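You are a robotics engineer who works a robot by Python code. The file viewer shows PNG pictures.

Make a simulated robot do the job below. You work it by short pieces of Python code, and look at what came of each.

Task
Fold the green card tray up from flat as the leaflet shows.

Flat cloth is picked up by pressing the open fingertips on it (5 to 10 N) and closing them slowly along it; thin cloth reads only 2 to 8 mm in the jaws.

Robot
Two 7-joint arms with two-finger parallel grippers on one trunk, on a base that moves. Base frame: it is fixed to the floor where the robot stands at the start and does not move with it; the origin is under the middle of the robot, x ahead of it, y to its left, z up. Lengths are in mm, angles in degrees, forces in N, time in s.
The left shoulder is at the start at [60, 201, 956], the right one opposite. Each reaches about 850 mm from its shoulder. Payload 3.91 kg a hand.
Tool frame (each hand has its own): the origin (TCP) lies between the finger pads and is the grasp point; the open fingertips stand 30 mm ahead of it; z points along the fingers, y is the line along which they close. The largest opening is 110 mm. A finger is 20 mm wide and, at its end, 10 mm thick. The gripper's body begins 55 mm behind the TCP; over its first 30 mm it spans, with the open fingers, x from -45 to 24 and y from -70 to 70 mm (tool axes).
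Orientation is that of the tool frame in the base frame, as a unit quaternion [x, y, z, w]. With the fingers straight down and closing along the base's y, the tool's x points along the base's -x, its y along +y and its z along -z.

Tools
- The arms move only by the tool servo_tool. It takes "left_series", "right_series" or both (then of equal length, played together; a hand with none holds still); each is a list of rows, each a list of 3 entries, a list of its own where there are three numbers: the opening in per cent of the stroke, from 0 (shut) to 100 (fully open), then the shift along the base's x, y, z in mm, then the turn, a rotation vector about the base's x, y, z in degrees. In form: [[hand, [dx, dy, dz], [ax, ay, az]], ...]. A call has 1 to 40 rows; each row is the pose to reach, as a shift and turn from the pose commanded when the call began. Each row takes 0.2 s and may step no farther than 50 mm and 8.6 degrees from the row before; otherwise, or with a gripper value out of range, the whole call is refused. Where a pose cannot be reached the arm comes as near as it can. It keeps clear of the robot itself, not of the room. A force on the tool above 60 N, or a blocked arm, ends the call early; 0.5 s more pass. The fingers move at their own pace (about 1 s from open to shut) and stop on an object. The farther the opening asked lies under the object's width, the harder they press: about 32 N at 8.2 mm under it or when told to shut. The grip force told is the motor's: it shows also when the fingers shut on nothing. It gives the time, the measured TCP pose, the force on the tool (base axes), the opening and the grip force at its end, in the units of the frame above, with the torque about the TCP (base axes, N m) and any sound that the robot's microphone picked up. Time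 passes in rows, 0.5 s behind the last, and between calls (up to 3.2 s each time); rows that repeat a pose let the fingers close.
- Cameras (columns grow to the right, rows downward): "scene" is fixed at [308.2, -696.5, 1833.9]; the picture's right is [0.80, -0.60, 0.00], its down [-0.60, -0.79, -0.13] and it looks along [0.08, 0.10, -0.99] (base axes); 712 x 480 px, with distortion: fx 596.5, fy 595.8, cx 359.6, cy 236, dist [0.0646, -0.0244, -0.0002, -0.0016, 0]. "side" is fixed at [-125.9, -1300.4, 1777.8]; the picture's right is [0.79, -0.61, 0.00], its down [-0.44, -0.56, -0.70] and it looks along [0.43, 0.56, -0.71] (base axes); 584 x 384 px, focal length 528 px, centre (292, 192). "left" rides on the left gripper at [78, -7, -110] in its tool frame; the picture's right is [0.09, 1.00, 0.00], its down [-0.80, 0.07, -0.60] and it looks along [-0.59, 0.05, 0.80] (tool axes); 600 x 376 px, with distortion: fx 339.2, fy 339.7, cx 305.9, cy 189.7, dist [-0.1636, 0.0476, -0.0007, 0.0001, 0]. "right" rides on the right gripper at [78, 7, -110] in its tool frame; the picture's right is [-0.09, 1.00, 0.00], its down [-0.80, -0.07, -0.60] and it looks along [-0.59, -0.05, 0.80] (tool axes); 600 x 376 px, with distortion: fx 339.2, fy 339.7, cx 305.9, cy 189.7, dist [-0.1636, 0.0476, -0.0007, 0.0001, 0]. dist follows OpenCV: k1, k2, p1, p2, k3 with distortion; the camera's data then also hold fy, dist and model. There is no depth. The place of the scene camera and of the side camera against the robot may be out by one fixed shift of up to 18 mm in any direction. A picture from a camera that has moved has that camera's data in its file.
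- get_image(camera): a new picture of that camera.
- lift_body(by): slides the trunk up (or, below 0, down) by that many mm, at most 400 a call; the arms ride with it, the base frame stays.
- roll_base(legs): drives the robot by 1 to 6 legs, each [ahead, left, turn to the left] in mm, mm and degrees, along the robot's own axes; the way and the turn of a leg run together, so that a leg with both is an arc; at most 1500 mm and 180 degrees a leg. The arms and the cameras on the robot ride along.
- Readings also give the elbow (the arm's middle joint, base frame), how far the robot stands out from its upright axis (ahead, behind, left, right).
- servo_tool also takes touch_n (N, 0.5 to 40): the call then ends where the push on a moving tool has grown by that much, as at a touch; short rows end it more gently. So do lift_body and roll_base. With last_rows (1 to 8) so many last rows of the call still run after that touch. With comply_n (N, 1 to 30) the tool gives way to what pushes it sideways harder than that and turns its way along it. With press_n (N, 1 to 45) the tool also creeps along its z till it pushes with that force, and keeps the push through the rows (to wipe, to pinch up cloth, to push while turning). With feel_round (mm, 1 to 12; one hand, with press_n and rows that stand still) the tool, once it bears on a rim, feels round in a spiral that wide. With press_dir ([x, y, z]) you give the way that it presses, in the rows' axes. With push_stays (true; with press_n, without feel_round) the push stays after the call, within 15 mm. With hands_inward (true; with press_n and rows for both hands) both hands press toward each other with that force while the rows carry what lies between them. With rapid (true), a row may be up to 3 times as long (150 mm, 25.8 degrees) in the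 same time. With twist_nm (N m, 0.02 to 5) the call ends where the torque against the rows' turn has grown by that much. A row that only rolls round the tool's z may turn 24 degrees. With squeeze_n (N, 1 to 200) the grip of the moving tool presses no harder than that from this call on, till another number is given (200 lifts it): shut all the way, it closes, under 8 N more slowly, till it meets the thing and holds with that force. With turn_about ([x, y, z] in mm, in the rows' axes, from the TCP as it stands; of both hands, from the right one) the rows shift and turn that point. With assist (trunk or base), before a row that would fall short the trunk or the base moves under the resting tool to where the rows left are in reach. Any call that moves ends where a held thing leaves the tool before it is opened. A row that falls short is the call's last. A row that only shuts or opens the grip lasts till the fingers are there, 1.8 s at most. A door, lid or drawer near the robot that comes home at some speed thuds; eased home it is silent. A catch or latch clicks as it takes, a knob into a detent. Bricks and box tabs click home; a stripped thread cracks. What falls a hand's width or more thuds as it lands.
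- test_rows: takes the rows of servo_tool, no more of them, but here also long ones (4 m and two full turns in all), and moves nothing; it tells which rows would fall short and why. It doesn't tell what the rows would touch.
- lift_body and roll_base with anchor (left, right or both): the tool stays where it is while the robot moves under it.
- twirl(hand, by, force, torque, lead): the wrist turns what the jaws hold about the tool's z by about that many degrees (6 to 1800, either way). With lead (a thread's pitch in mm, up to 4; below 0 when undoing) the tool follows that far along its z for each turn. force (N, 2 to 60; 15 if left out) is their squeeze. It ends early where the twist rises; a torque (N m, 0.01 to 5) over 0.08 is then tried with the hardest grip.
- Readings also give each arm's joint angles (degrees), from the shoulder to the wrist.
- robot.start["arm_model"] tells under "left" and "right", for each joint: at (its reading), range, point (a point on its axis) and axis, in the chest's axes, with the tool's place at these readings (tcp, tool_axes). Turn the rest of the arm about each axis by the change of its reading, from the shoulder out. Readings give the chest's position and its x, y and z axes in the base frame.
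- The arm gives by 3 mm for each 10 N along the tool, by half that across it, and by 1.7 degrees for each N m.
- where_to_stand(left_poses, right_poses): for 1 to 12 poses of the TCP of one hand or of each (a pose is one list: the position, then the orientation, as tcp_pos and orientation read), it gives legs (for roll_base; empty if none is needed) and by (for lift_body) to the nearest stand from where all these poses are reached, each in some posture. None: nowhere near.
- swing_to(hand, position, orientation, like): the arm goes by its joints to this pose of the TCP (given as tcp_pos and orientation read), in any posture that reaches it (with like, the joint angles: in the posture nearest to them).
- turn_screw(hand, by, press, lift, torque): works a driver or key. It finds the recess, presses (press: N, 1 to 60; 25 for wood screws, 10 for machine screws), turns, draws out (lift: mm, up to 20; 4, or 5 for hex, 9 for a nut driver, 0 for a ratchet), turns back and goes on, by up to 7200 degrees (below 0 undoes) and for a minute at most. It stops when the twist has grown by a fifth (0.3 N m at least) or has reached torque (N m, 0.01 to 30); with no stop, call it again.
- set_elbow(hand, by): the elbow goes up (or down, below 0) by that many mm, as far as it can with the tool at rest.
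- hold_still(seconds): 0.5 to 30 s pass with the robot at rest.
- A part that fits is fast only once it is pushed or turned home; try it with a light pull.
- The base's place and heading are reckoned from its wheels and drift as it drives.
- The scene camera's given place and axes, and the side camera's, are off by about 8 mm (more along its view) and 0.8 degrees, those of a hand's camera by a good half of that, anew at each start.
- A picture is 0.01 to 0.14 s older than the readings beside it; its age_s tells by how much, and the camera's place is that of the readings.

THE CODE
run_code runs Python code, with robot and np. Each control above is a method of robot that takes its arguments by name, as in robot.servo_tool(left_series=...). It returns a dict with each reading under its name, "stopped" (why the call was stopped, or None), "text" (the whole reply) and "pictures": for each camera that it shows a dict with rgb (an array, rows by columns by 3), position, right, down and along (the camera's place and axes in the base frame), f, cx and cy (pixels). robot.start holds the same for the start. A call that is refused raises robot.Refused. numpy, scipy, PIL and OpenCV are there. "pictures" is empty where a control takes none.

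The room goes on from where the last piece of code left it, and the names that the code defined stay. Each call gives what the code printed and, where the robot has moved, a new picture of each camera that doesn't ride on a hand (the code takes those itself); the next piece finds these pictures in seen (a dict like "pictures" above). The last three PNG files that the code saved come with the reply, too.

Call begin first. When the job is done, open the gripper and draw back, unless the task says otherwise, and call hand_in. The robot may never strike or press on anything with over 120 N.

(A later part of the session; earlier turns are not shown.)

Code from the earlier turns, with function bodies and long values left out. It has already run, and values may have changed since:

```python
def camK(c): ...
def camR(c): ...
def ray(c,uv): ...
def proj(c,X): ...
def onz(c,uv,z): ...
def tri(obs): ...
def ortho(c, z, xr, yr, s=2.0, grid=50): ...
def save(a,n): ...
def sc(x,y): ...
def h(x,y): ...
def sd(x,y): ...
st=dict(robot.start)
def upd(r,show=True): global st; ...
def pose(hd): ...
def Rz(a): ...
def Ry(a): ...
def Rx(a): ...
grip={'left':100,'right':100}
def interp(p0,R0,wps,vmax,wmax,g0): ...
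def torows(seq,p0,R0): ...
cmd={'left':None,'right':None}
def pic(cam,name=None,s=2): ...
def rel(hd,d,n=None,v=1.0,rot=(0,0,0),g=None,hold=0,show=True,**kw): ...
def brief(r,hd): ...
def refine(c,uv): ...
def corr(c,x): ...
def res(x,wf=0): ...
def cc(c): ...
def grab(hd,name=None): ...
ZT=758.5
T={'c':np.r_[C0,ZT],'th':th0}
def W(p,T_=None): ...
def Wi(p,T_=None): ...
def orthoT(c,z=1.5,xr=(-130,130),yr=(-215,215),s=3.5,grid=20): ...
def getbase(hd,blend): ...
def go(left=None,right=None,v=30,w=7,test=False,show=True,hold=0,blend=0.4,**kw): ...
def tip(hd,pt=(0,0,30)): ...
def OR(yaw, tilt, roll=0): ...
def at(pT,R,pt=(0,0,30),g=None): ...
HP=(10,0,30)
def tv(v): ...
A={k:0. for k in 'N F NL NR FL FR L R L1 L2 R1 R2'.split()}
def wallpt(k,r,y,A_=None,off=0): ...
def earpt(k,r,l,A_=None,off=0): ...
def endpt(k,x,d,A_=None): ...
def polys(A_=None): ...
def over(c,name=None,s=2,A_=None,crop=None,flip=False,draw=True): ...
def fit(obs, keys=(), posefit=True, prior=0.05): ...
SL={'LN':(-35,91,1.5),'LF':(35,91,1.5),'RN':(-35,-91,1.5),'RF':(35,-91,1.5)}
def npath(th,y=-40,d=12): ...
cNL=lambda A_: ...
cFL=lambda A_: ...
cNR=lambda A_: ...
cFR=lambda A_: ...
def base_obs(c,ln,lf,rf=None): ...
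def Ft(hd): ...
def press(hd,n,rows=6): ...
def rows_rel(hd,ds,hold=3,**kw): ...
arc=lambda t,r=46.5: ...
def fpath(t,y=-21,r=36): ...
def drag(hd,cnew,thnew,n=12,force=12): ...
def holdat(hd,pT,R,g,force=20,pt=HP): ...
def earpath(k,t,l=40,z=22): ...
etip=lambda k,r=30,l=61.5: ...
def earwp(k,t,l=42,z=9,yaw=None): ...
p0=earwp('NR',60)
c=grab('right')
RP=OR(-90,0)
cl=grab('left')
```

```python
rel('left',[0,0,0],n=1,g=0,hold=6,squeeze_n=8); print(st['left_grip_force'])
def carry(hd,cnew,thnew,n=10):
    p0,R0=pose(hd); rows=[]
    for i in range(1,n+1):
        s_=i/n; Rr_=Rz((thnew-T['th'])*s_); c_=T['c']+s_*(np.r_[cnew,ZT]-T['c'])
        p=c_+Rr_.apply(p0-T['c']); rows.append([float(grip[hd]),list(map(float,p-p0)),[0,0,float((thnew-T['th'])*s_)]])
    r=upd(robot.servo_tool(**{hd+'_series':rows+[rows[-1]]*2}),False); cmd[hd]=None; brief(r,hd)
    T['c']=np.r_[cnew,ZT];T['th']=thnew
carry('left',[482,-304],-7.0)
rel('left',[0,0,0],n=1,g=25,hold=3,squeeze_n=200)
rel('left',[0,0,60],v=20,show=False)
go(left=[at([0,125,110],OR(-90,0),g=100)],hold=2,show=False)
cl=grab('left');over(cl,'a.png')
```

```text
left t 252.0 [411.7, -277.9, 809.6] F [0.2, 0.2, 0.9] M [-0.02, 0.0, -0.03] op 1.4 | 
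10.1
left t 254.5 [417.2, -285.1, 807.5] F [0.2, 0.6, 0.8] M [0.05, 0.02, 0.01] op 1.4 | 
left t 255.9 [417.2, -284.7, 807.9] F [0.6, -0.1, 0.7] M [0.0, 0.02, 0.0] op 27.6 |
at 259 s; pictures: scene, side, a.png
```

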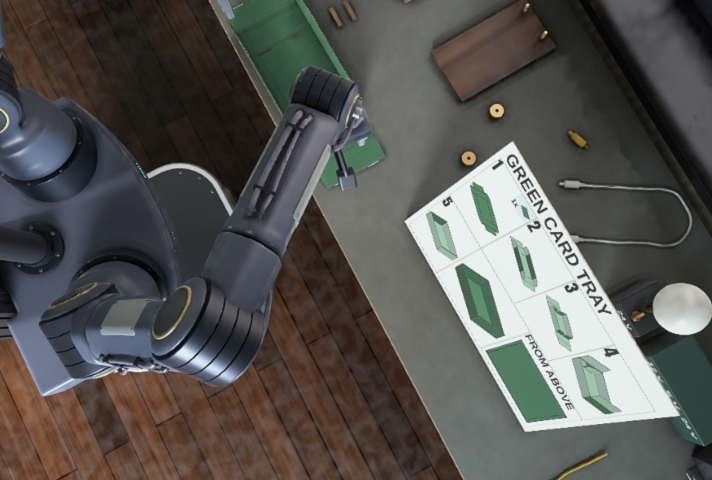

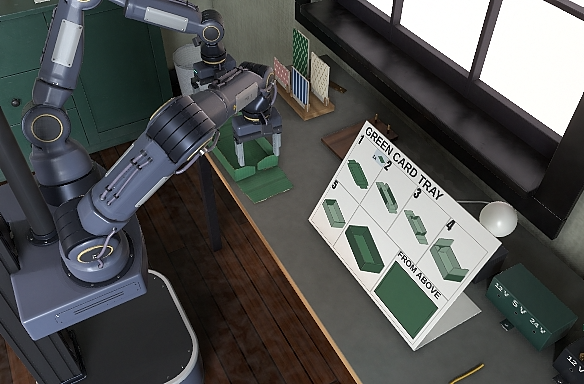

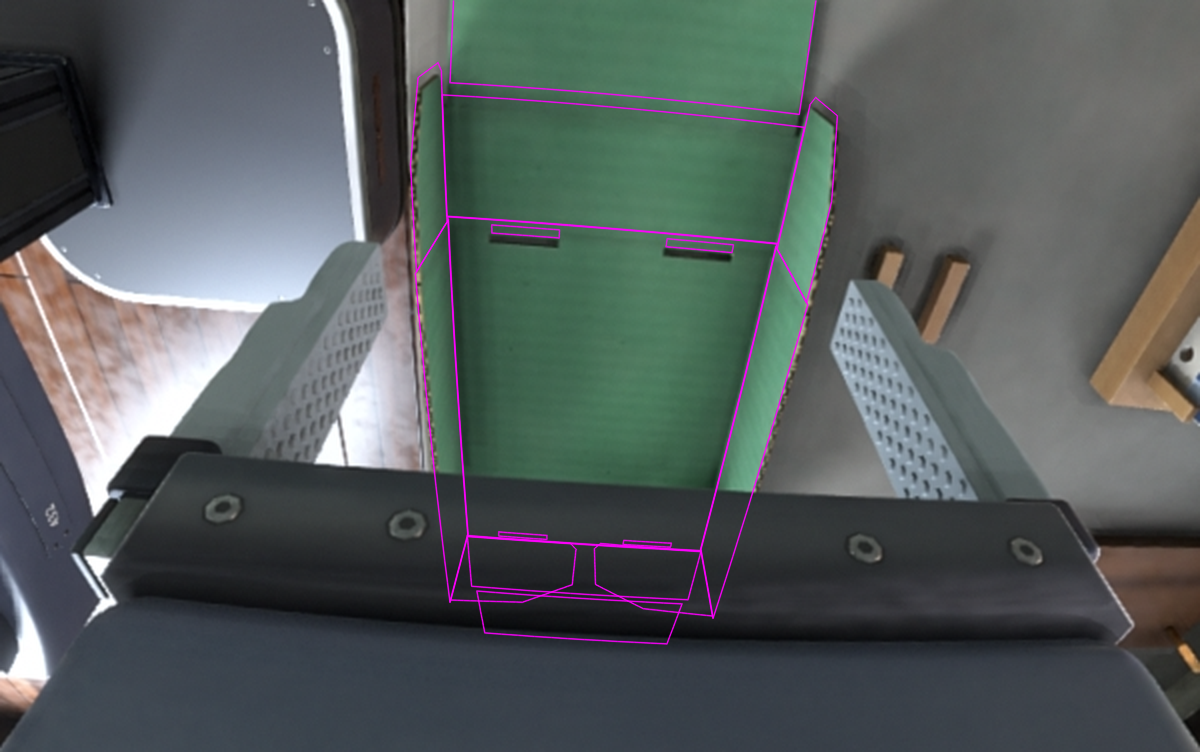

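```python
fit([(cl,(524,241),SL['LN']),(cl,(698,254),SL['LF']),(cl,(834,124),etip('FL')),(cl,(419,89),etip('NL'))],['F','N'],prior=0.01)
RHR=OR(90,35)
go(right=[at([0,-60,90],RHR,HP,70),at([0,-28,25],RHR,HP,70)],test=True)
go(right=[at([0,-60,90],RHR,HP,70),at([0,-28,25],RHR,HP,70)],show=False)
holdat('right',[0,-28],RHR,70,30)
p0=earwp('NL',0)
wpN0=[(p0[0]+tv([-10,0,70]),p0[1],0),(p0[0]+tv([-10,0,0]),p0[1],0)]
go(left=wpN0+[earwp('NL',t) for t in range(0,128,5)],test=True)
p0=earwp('FL',0)
wpF0=[(p0[0]+tv([9,0,70]),p0[1],0),(p0[0]+tv([9,0,0]),p0[1],0)]
go(left=wpF0+[earwp('FL',t) for t in range(0,128,5)],test=True)
cr=grab('right');over(cr,'a.png')
```

```text
shift [ 0.4 -3.6] dth 0.36 {'F': np.float64(86.4), 'N': np.float64(89.5)} res [ 0.2 -0.6 -0.2 -0.5 -0.   0.4 -0.   0.4]
T {'c': array([ 482. , -307.6,  758.5]), 'th': np.float64(-6.6367319728700975)}
TEST every row is in reach
right t 265.5 [476.5, -344.2, 791.7] F [-5.5, -3.8, 30.9] M [0.23, 0.21, 0.04] op 77.0 | 
   tip [ -1.2 -27.6   3. ]
TEST every row is in reach
TEST every row is in reach
at 266 s; pictures: scene, side, a.png
```

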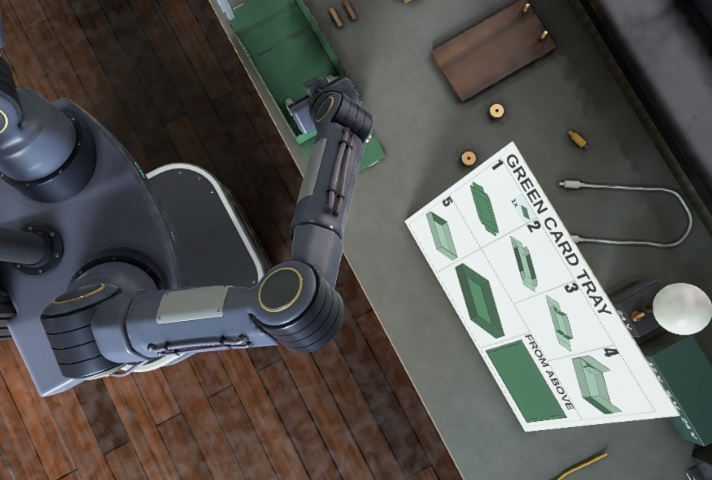

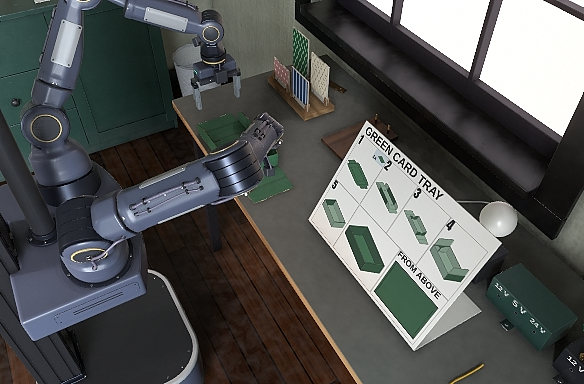

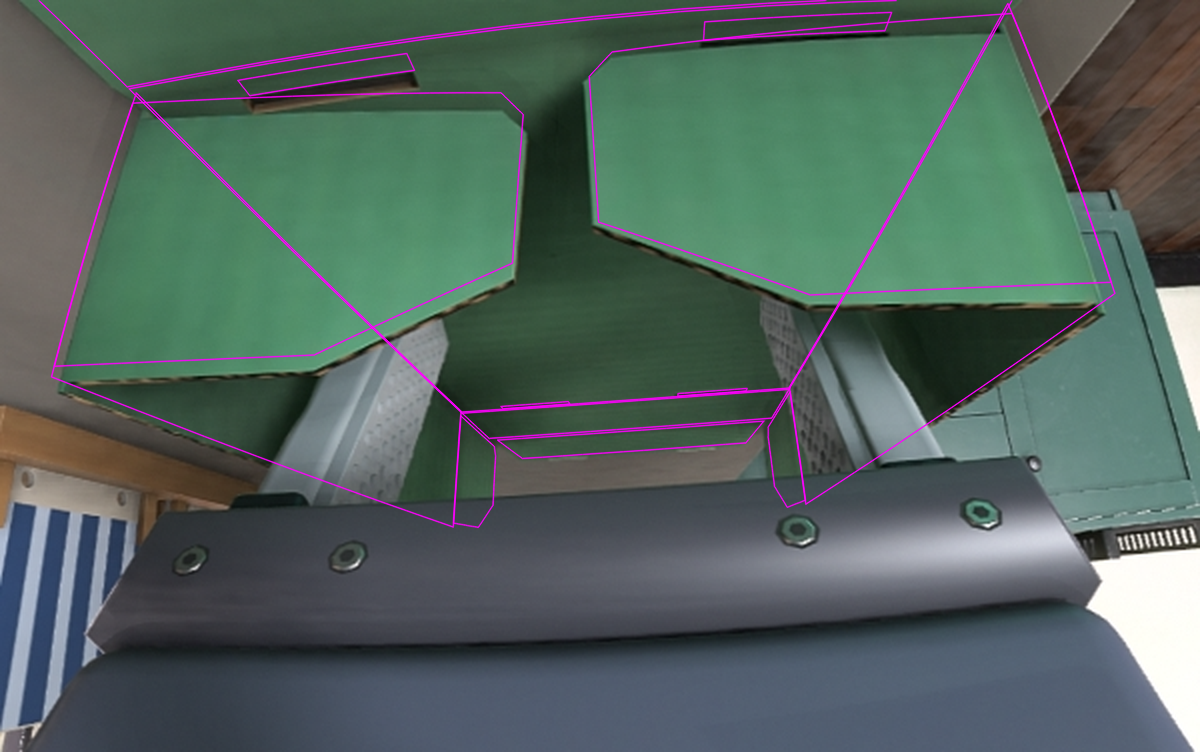

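```python
go(left=wpN0[:1],hold=1,show=False)
go(left=wpN0[1:],v=20,hold=2)
wp=[earwp('NL',t) for t in range(2,128,5)]
go(left=wp[:9],v=6,hold=2,blend=0);go(left=wp[9:],v=6,hold=4,blend=0)
go(left=[earwp('NL',t) for t in range(117,60,-10)],v=10,hold=1,blend=0,show=False)
go(left=[at([-25,135,75],OR(-70,0))],show=False)
go(left=wpF0[:1],hold=2)
cl=grab('left');over(cl,'a.png')
```

```text
left t 270.6 [412.8, -163.8, 799.2] F [0.1, 0.0, -0.5] M [0.02, 0.03, 0.0] op 0.0 | 
    err [ 1.5 -0.6  1.7] aerr 0.2 tip(T) [-85.3 134.9  10.7] q [-13.1, 32.7, -11.3, 109.7, -21.3, 41.4, 21.3]
left t 273.2 [452.6, -171.4, 798.4] F [0.1, 0.8, -0.5] M [0.02, 0.03, 0.01] op 0.0 | 
    err [ 1.  -0.   0.9] aerr 0.4 tip(T) [-45.1 132.    9.9] q [-4.4, 37.3, -0.3, 100.3, -27.4, 47.5, -16.8]
left t 277.5 [466.4, -228.4, 797.9] F [0.4, -0.1, 0.0] M [0.04, 0.02, 0.02] op 0.0 | 
    err [1.3 0.1 0.4] aerr 0.5 tip(T) [-24.6  77.1   9.4] q [2.2, 44.5, 18.5, 94.1, -41.1, 55.4, -86.3]
left t 285.3 [582.9, -182.9, 867.5] F [0.5, 0.7, 0.6] M [-0.02, -0.01, -0.01] op 0.0 | 
    err [0.  0.1 0. ] aerr 0.4 tip(T) [ 85.8 135.6  79. ] q [8.7, 51.7, 27.8, 62.4, -42.3, 77.8, -156.1]
at 285 s; pictures: scene, side, a.png
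```

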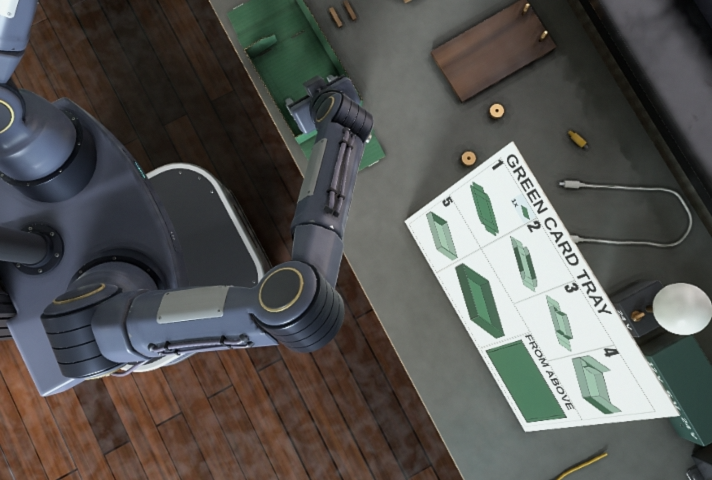

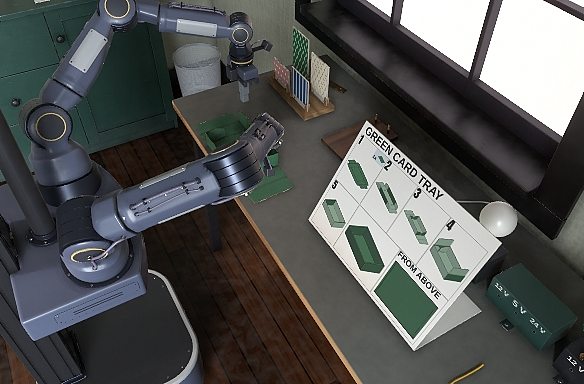

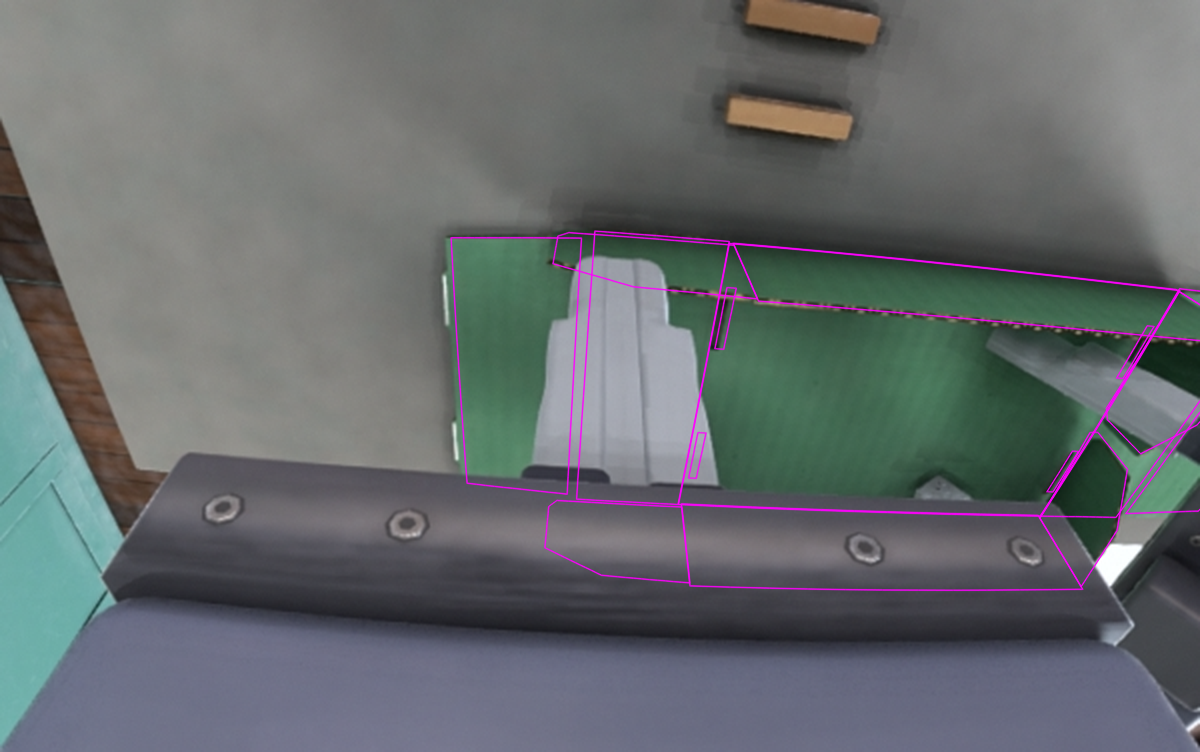

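```python
go(left=wpF0[1:],v=20,hold=2)
wp=[earwp('FL',t) for t in range(2,128,5)]
go(left=wp[:9],v=6,hold=2,blend=0);go(left=wp[9:],v=6,hold=4,blend=0)
go(left=[earwp('FL',t) for t in range(117,60,-10)],v=10,hold=1,blend=0,show=False)
go(left=[at([25,135,75],OR(-110,0)),at([0,115,95],OR(-90,0),g=100)],hold=3,show=False)
A['NL']=88;A['FL']=88
cl=grab('left');over(cl,'a.png',draw=False)
```

```text
left t 286.6 [583.3, -183.6, 796.7] F [-1.3, -0.3, -1.5] M [0.01, 0.01, 0.01] op 0.0 | 
    err [ 0.5 -0.6 -0.8] aerr 0.3 tip(T) [ 86.2 134.9   8.2] q [11.4, 57.2, 27.1, 65.8, -46.0, 69.9, -153.8]
left t 289.1 [542.4, -180.4, 797.9] F [-0.4, 0.2, -0.8] M [0.0, 0.0, 0.03] op 0.0 | 
    err [-0.6  1.4  0.4] aerr 0.0 tip(T) [ 45.3 133.4   9.4] q [8.3, 49.9, 19.2, 77.9, -39.9, 62.3, -110.1]
left t 293.4 [518.0, -234.5, 796.4] F [-0.7, 1.0, -0.2] M [-0.01, 0.0, 0.05] op 0.0 | 
    err [ 1.4 -0.  -1.1] aerr 0.3 tip(T) [27.2 76.9  7.9] q [-8.7, 49.0, 1.1, 81.3, -25.2, 56.0, -26.4]
at 299 s; pictures: scene, side, a.png
```

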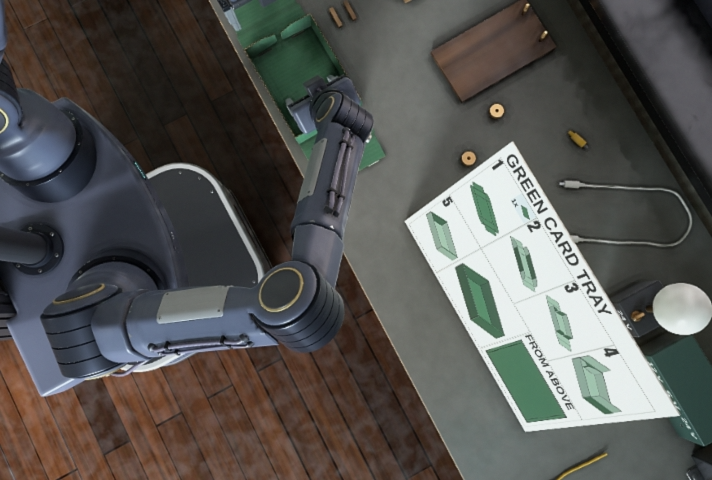

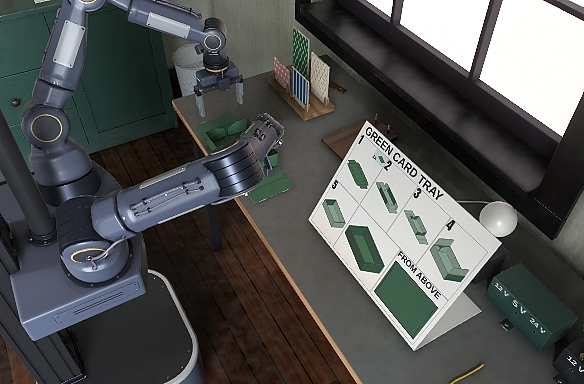

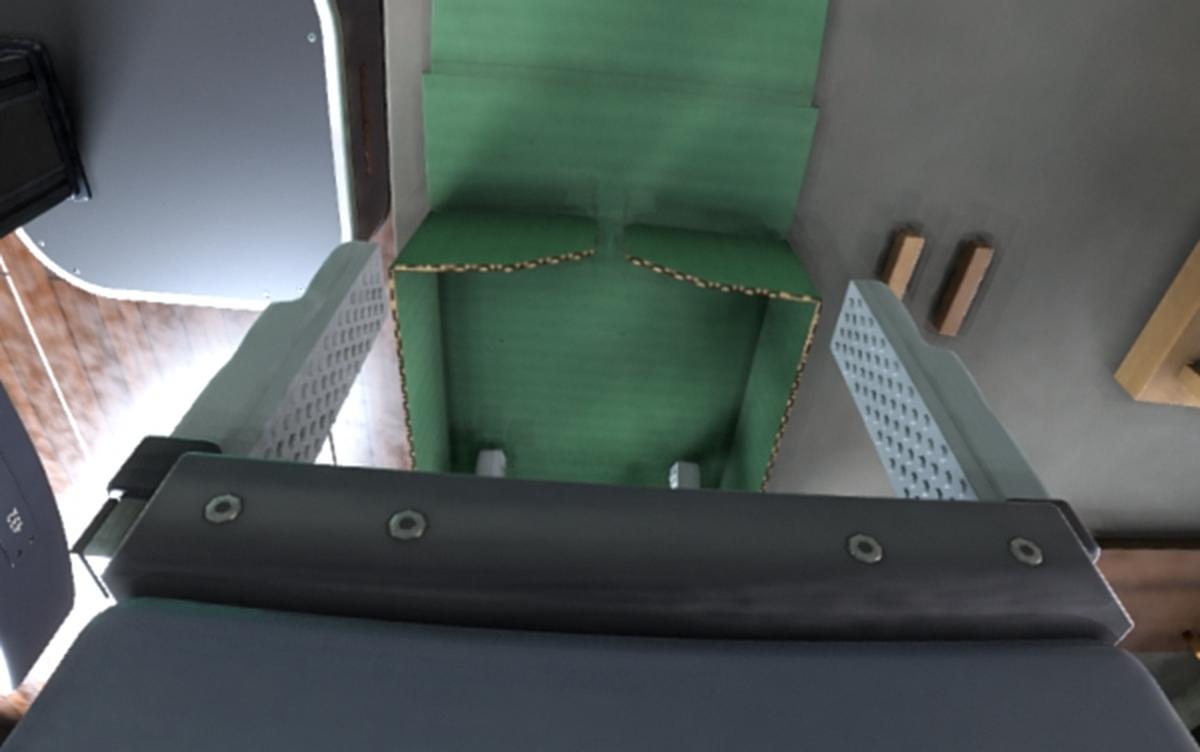

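```python
fit([(cl,(422,73),(-66.5,142.5,1.5)),(cl,(819,107),(66.5,142.5,1.5)),(cl,(392,267),cNL),(cl,(820,301),cFL),(cl,(595,252),etip('NL')),(cl,(626,258),etip('FL'))],['F','N','NL','FL'],prior=0.01)
RS=OR(-90,0,-4.5); PS=(0,55,30)
print(RS.apply([0,1,0]))
go(left=[at([75,131,70],RS,PS,100)],hold=1,show=False)
go(left=[at([75,131,8],RS,PS,100)],v=15,hold=2)
def seat(hd,pt,f=2.5):
    for i in range(12):
        rel(hd,[0,0,-1.2],n=1,hold=3,show=False)
        if Ft(hd)[2]>f: break
    print('seat',Wi(tip(hd,pt)),Ft(hd))
seat('left',PS)
cl=grab('left');over(cl,'a.png'); print(Ft('right'))
```

```text
shift [1.1 0.5] dth -0.11 {'F': np.float64(88.7), 'N': np.float64(87.6), 'NL': np.float64(87.1), 'FL': np.float64(88.8)} res [ 0.6 -0.1 -0.6  0.5  0.5  0.1 -0.3 -0.8 -0.7 -0.   0.4  0.1]
T {'c': array([ 483.1, -307.3,  758.5]), 'th': np.float64(-6.744525296104509)}
[ 1.  -0.1 -0.1]
left t 301.1 [521.4, -179.9, 800.6] F [0.4, -0.2, -0.1] M [0.0, -0.02, -0.01] op 109.8 | 
    err [ 0.5 -0.  -0.1] aerr 0.3 tip(T) [ 20.7 131.1  12.2] q [2.4, 47.8, 9.4, 79.5, -30.2, 63.1, -67.2]
seat [ 74.5 132.    0. ] [-2.8 -0.2  4.1]
[-1.2 -2.8 29.5]
at 307 s; pictures: scene, side, a.png
```

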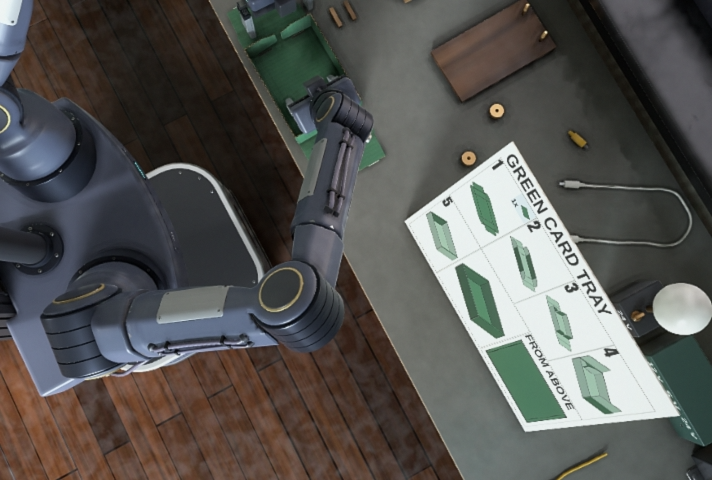

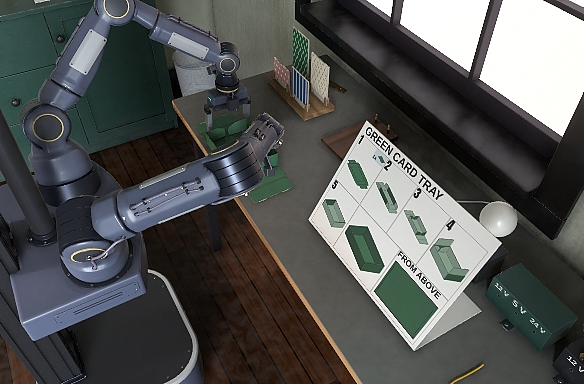

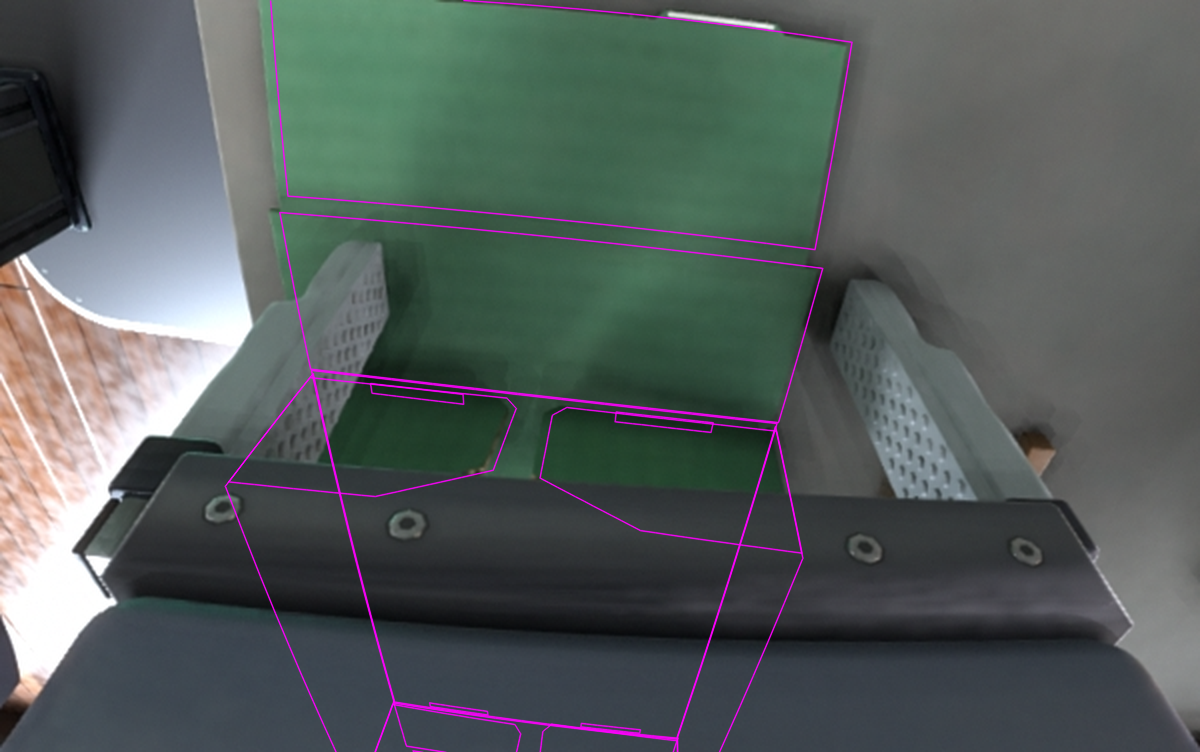

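```python
def bear(hd,pt,d,f=5.0,n=14):
    d=np.array(d,float)
    for i in range(n):
        rel(hd,tv(d*1.2),n=1,hold=3,show=False); F=Ft(hd); print(Wi(tip(hd,pt)),F,st[hd+'_opening'])
        if -F@d-max(F[2],0)>f: break
rel('left',tv([-6,0,0]),v=2,hold=2,show=False)
bear('left',PS,[-1,0,0])
arcY=lambda t,sy,r=42:np.array([0,sy*r*np.cos(np.radians(t)),r*np.sin(np.radians(t))])
ims=[];t=0
for t2 in (5,11,18,25,33):
    d=arcY(t2,1)-arcY(t,1); rows_rel('left',[d/3,2*d/3,d],hold=2); t=t2
    print(t,Wi(tip('left',PS)),Ft('left'),st['left_opening'])
    ims.append(grab('left')['rgb'])
    if Ft('left')[0]<1.0: break
while len(ims)<6: ims.append(ims[-1]*0)
save(np.vstack([np.hstack(ims[0:2]),np.hstack(ims[2:4]),np.hstack(ims[4:6])]),'a.png')
```

```text
[ 70.2 131.5   2.3] [ 2.6 -0.3  2.7] 110.2
[ 68.3 131.5   2.7] [ 1.5 -0.4  4.2] 110.2
[ 67.8 130.9   1.5] [3.4 0.4 4.6] 110.2
[ 65.9 131.5   3.8] [3.4 0.7 2.7] 110.2
[ 65.6 131.4   3.7] [ 5.  -1.6  2.5] 110.2
[ 65.4 131.4   1.8] [ 7.6 -0.1  0.9] 110.2
left t 314.7 [507.8, -179.1, 798.4] F [-0.4, -0.3, 0.0] M [-0.02, 0.02, -0.01] op 110.2 | 
5 [ 61.9 130.3   5.6] [-0.4 -0.3  0. ] 110.2
at 315 s; pictures: scene, side, a.png
```

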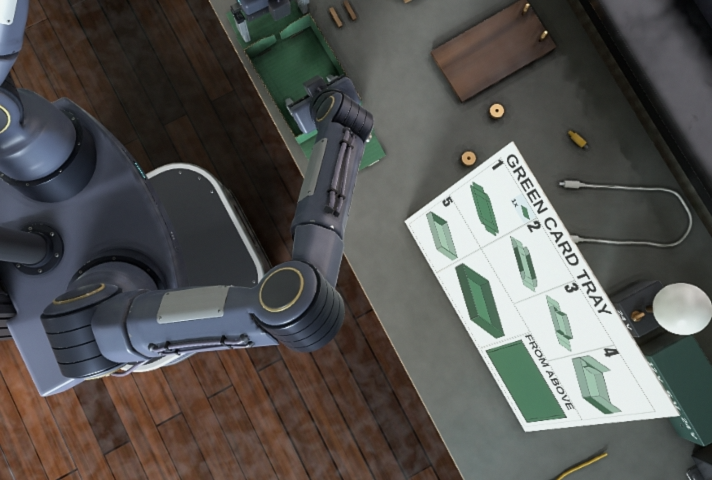

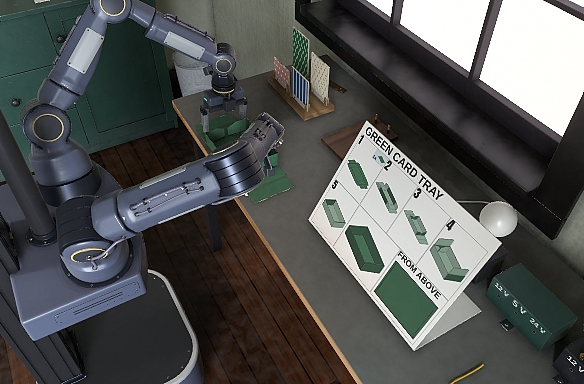

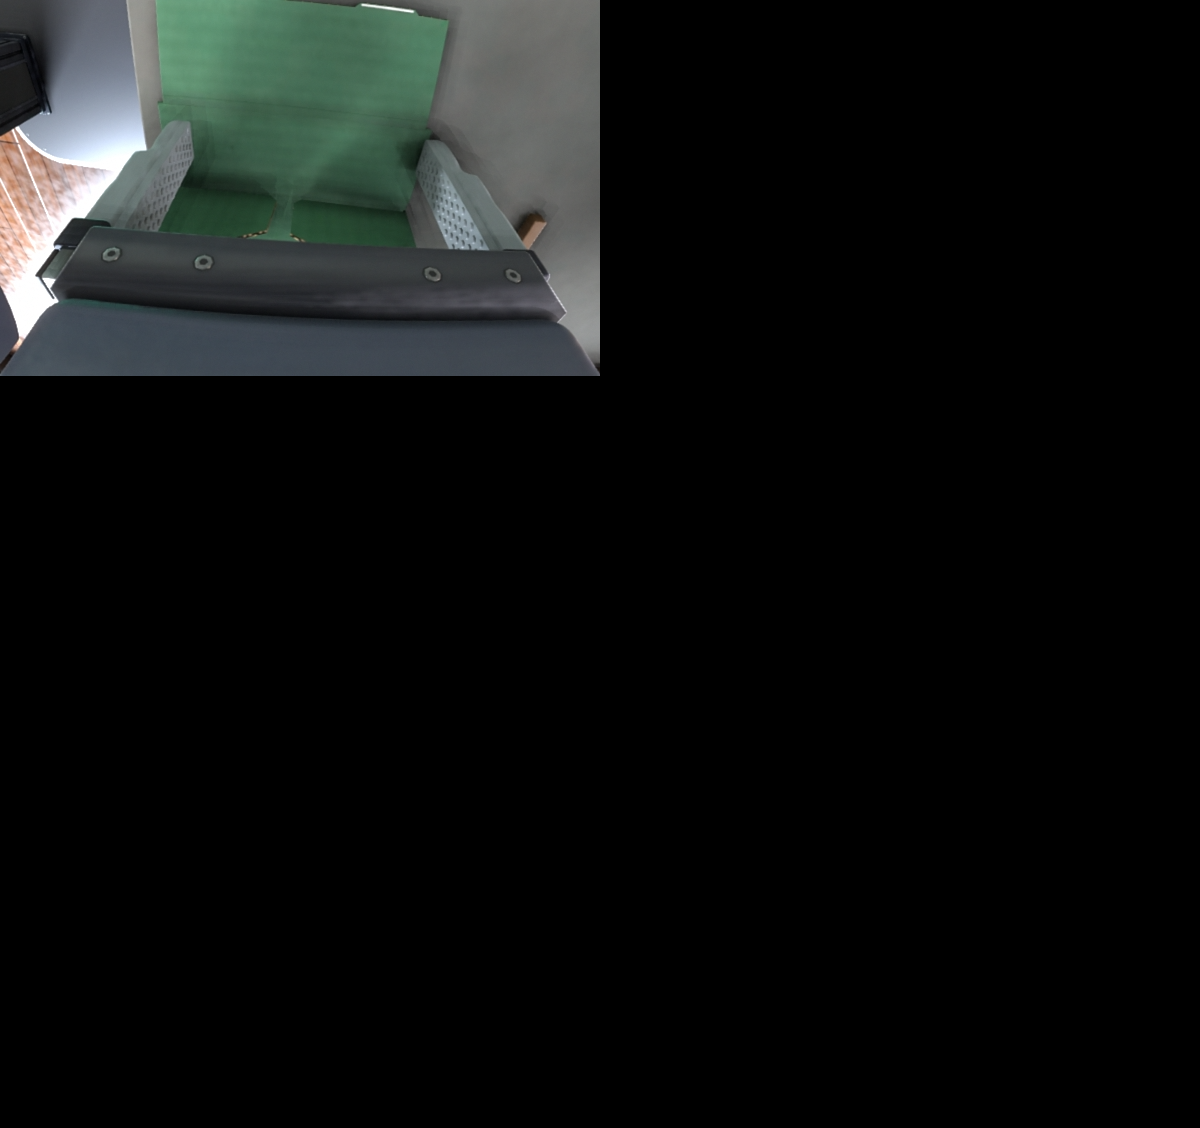

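```python
E0=np.array([408.3,-241.5]); 
# table edge from the calibrated view
eA=onz(cl,h(197,0),ZT); eB=onz(cl,h(252,320),ZT); print(eA,eB,Wi(eA),Wi(eB))
go(left=[at([20,131,90],RS)],show=False)
rel('right',[0,0,14],v=8,show=False)
go(right=[at([0,-60,80],RHR,HP,70),at([0,-130,120],OR(90,20),HP,70)],show=False)
go(left=[at([0,115,95],OR(-90,0),g=100)],hold=2,show=False)
cl=grab('left');over(cl,'a.png')
```

```text
[ 427.5 -108.4  758.5] [ 414.4 -189.6  758.5] [-78.6 190.9   0. ] [-82.  108.8   0. ]
at 320 s; pictures: scene, side, a.png
```

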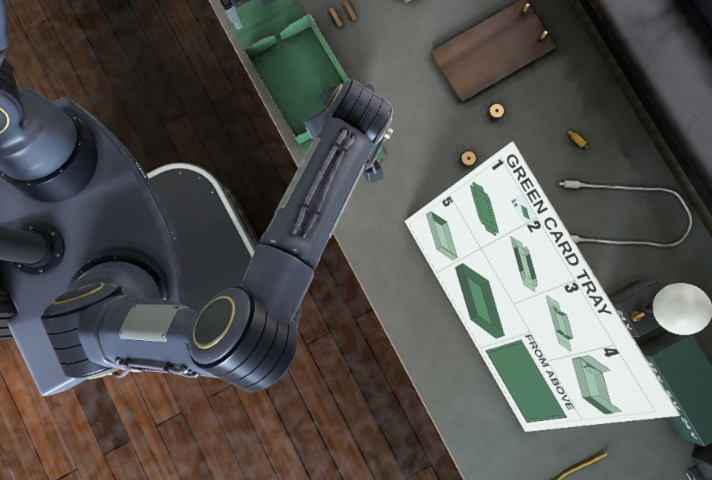

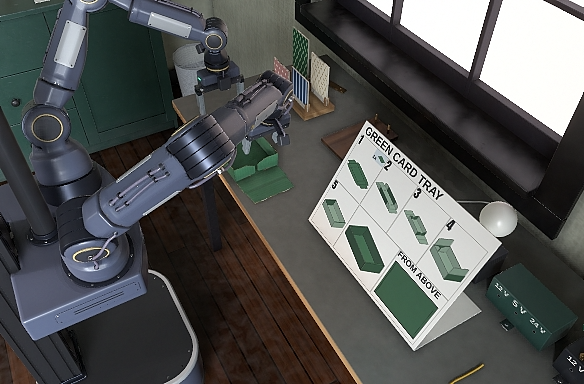

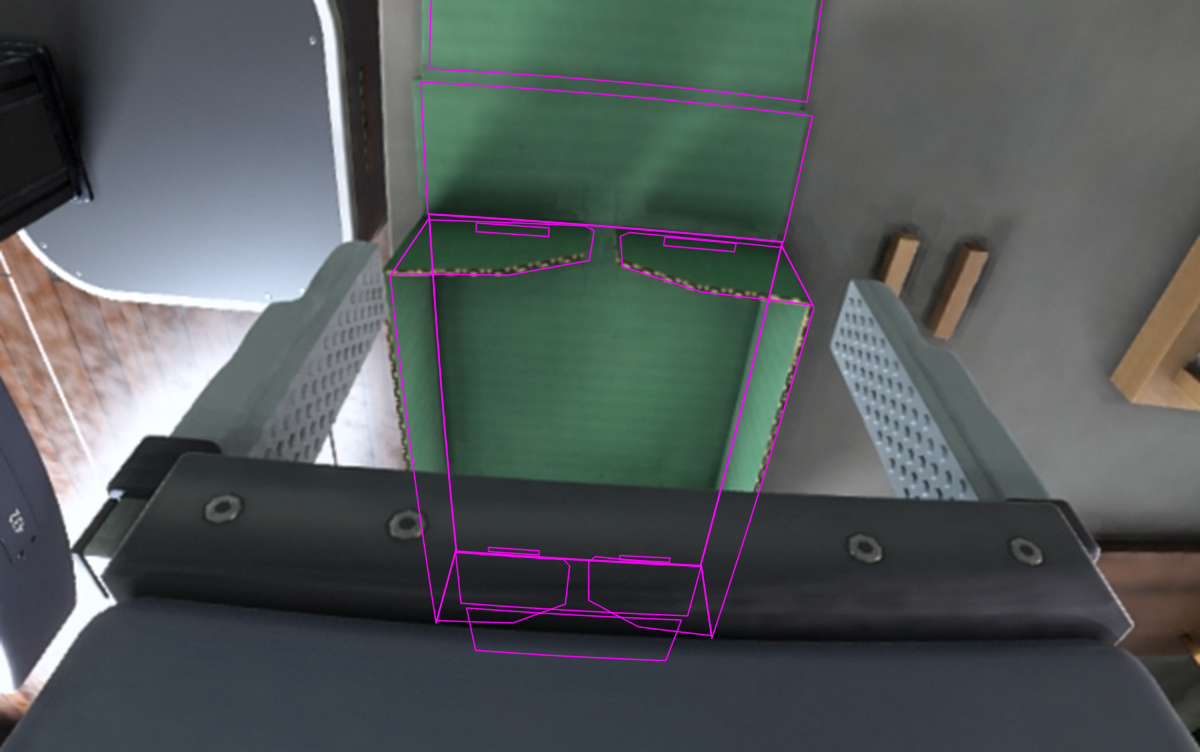

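```python
def pinch_move(hd,cnew,thnew,y=10,k='N',yaw=-90):
    RP=OR(yaw,0); x=-67.5 if k=='N' else 67.5
    go(**{hd:[at([x,y,90],RP,g=25)]},hold=4,show=False)
    go(**{hd:[at([x,y,20],RP,g=25)]},v=15,hold=2)
    rel(hd,[0,0,0],n=1,g=0,hold=6,squeeze_n=8)
    carry(hd,cnew,thnew)
    rel(hd,[0,0,0],n=1,g=25,hold=3,squeeze_n=200,show=False)
    rel(hd,[0,0,65],v=20,show=False)
go(right=[at([-10,-170,130],OR(90,20),HP,70)],show=False)
pinch_move('left',[442.4,-302.5],-8.7)
go(left=[at([0,115,95],OR(-90,0),g=100)],hold=3,show=False)
cl=grab('left');over(cl,'a.png')
```

```text
left t 324.4 [417.4, -289.0, 810.5] F [-0.4, -0.7, 0.9] M [-0.01, 0.02, 0.01] op 27.9 | 
    err [0.1 0.4 2. ] aerr 0.1 tip(T) [-67.4  10.5  22. ] q [-12.5, 42.2, 11.3, 99.6, -34.2, 51.8, -42.5]
left t 327.6 [417.0, -288.5, 810.4] F [-1.1, -0.4, 0.1] M [0.01, 0.01, 0.0] op 1.5 | 
left t 330.1 [377.9, -281.2, 809.2] F [-1.0, 0.8, 1.0] M [0.0, -0.04, 0.02] op 1.5 |
at 335 s; pictures: scene, side, a.png
```

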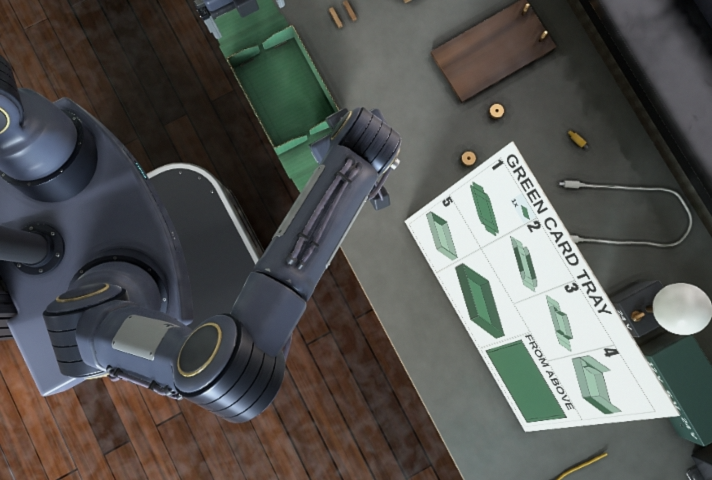

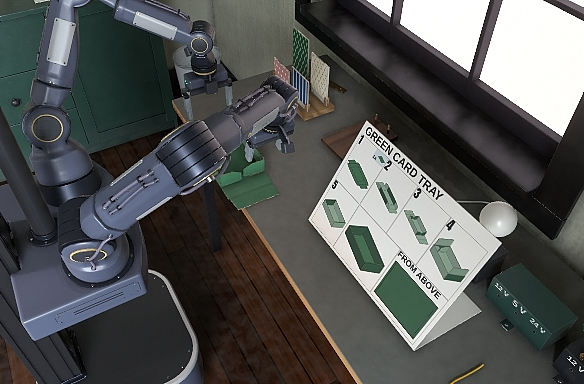

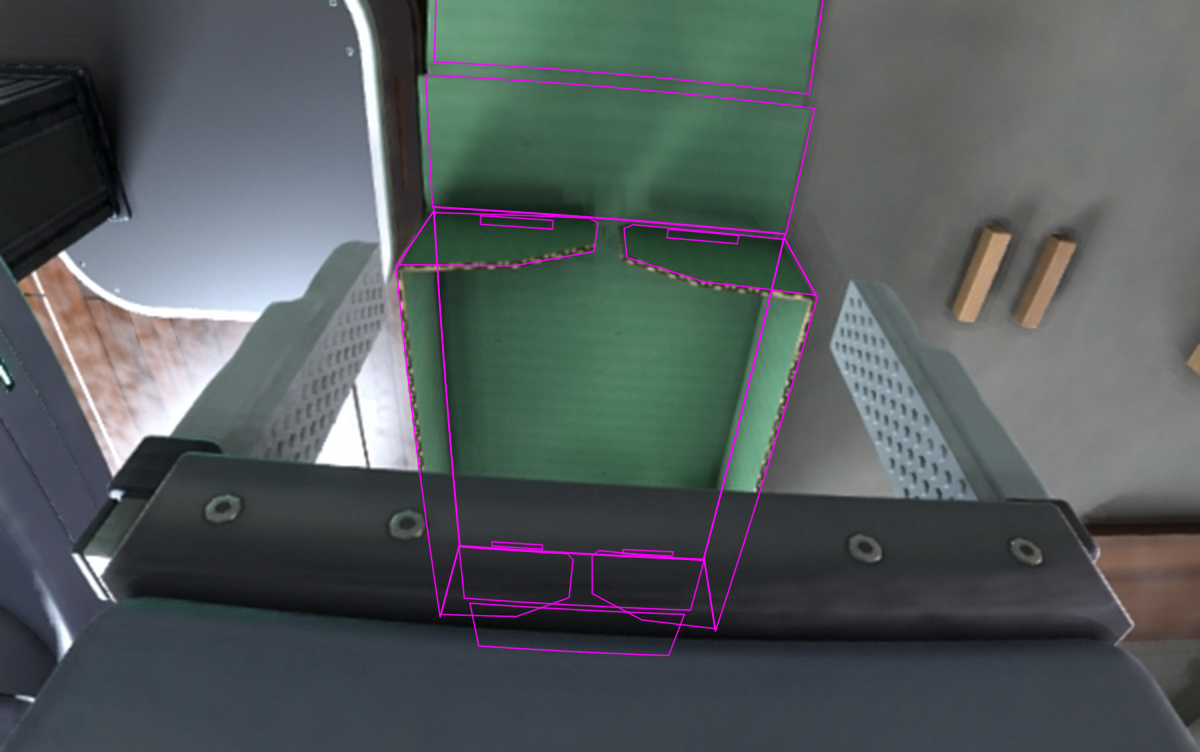

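```python
fit([(cl,(420,74),(-66.5,142.5,1.5)),(cl,(812,107),(66.5,142.5,1.5)),(cl,(399,269),cNL),(cl,(814,298),cFL),(cl,(594,246),etip('NL')),(cl,(622,259),etip('FL'))],['F','N','NL','FL'],prior=0.01)
RHR=OR(90,35)
def kwp(k,t,d=33,dx=0,dz=0):
    sy=1 if k=='L' else -1; a=np.radians(t)
    K=np.array([-66.5+dx,sy*(95+d*np.cos(a)+0.75*np.sin(a)),1+d*np.sin(a)-0.75*np.cos(a)+dz+1.5])
    return at(K,OR(0,45),(-10,-sy*10,14.5),0)
pre=[kwp('L',0,dx=-20,dz=80),kwp('L',0,dx=-20,dz=-5),kwp('L',0,dz=-5)]
go(left=pre+[kwp('L',t) for t in range(0,91,10)],test=True)
go(left=pre[:1],hold=2)
go(right=[at([8,-60,90],RHR,HP,60),at([8,-28,25],RHR,HP,60)],show=False)
holdat('right',[8,-28],RHR,60,28)
go(left=pre[1:],v=15,hold=2)
cl=grab('left');over(cl,'a.png')
```

```text
shift [-1.2 -0.1] dth 0.09 {'F': np.float64(88.4), 'N': np.float64(90.6), 'NL': np.float64(86.7), 'FL': np.float64(89.4)} res [ 0.5  0.8 -0.7  0.4 -0.1 -0.9 -0.2 -0.6  0.2  0.   0.3  0. ]
T {'c': array([ 441.2, -302.5,  758.5]), 'th': np.float64(-8.608378818721096)}
TEST every row is in reach
left t 338.4 [359.3, -149.9, 842.1] F [0.3, -0.4, -0.5] M [-0.03, 0.0, -0.02] op 0.1 | 
    err [ 0.   0.6 -1.3] aerr 0.2 tip(T) [-82.7 138.6  62.3] q [-68.9, 37.8, -74.3, 149.0, -25.6, -30.1, 32.9]
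right t 344.9 [444.2, -341.0, 792.3] F [-4.1, -3.0, 26.2] M [0.17, 0.2, 0.03] op 65.9 | 
   tip [  8.8 -28.2   3.6]
left t 347.6 [378.6, -151.3, 757.7] F [-0.2, -0.2, -0.2] M [0.01, 0.01, 0.03] op 0.1 | 
    err [-0.7  2.1 -0.7] aerr 0.2 tip(T) [-63.2 140.1 -22. ] q [-46.1, 62.8, -54.9, 144.4, -15.4, -54.4, 35.1]
at 348 s; pictures: scene, side, a.png
```

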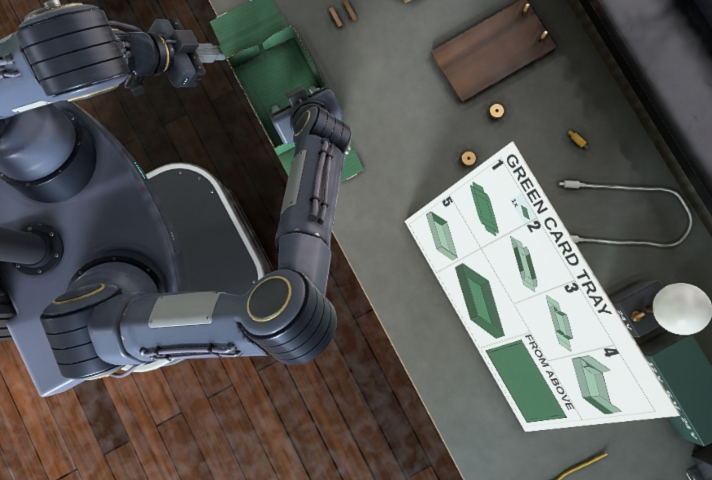

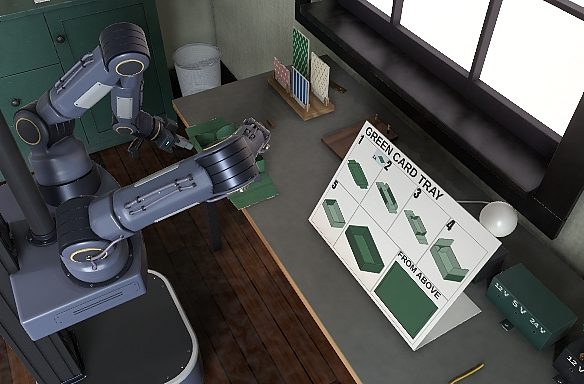

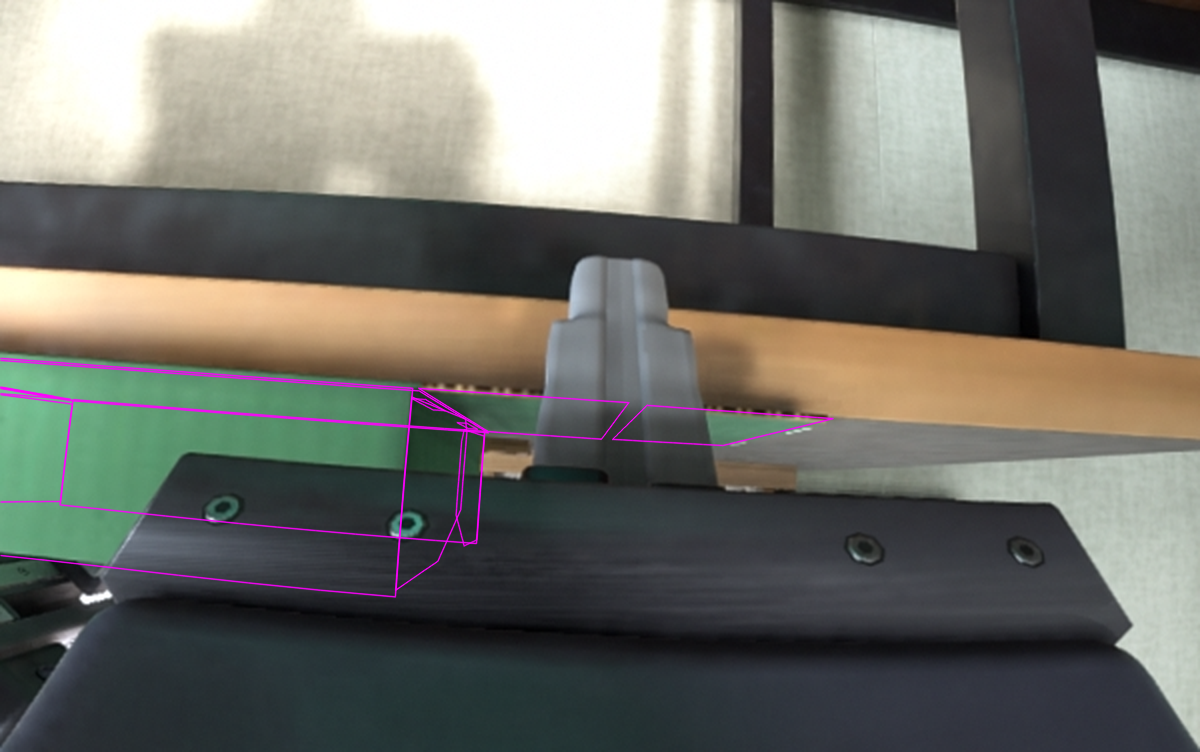

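```python
ims=[]
for seg in (range(0,31,5),range(35,61,5),range(65,81,5),range(85,91,5)):
    go(left=[kwp('L',t) for t in seg],v=5,hold=3,blend=0)
    A['L']=seg[-1]
    ims.append(over(grab('left'),s=1)); 
    if np.linalg.norm(Ft('left'))>9: break
cr=grab('right');over(cr,'b.png')
while len(ims)<4: ims.append(ims[-1]*0)
save(np.vstack([np.hstack(ims[0:2]),np.hstack(ims[2:4])]),'a.png')
```

```text
left t 349.7 [378.0, -156.7, 778.0] F [-2.1, 2.2, -1.9] M [0.04, 0.04, 0.05] op 0.1 | 
    err [-0.5  0.7 -2. ] aerr 0.2 tip(T) [-63.  134.7  -1.7] q [-51.2, 57.4, -58.4, 145.3, -17.8, -48.4, 35.9]
left t 351.6 [376.5, -166.6, 791.8] F [-1.4, 1.9, -0.4] M [0.0, -0.02, -0.03] op 0.1 | 
    err [-0.5  2.5 -0.6] aerr 0.2 tip(T) [-63.  124.7  12.1] q [-55.9, 54.5, -59.4, 145.5, -16.8, -43.6, 36.0]
left t 353.1 [374.6, -178.4, 794.8] F [-1.1, 2.8, 1.0] M [0.0, -0.01, 0.0] op 0.1 | 
    err [-0.6  1.2 -1.8] aerr 0.2 tip(T) [-63.1 112.6  15.2] q [-59.1, 54.2, -59.0, 145.2, -14.6, -41.0, 36.5]
left t 354.2 [374.4, -184.0, 796.2] F [-0.1, 0.8, 1.3] M [0.0, -0.05, 0.04] op 0.1 | 
    err [ 0.   1.4 -1. ] aerr 0.2 tip(T) [-62.5 107.1  16.6] q [-60.4, 54.5, -58.5, 145.0, -13.4, -40.1, 36.8]
at 354 s; pictures: scene, side, b.png, a.png
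```

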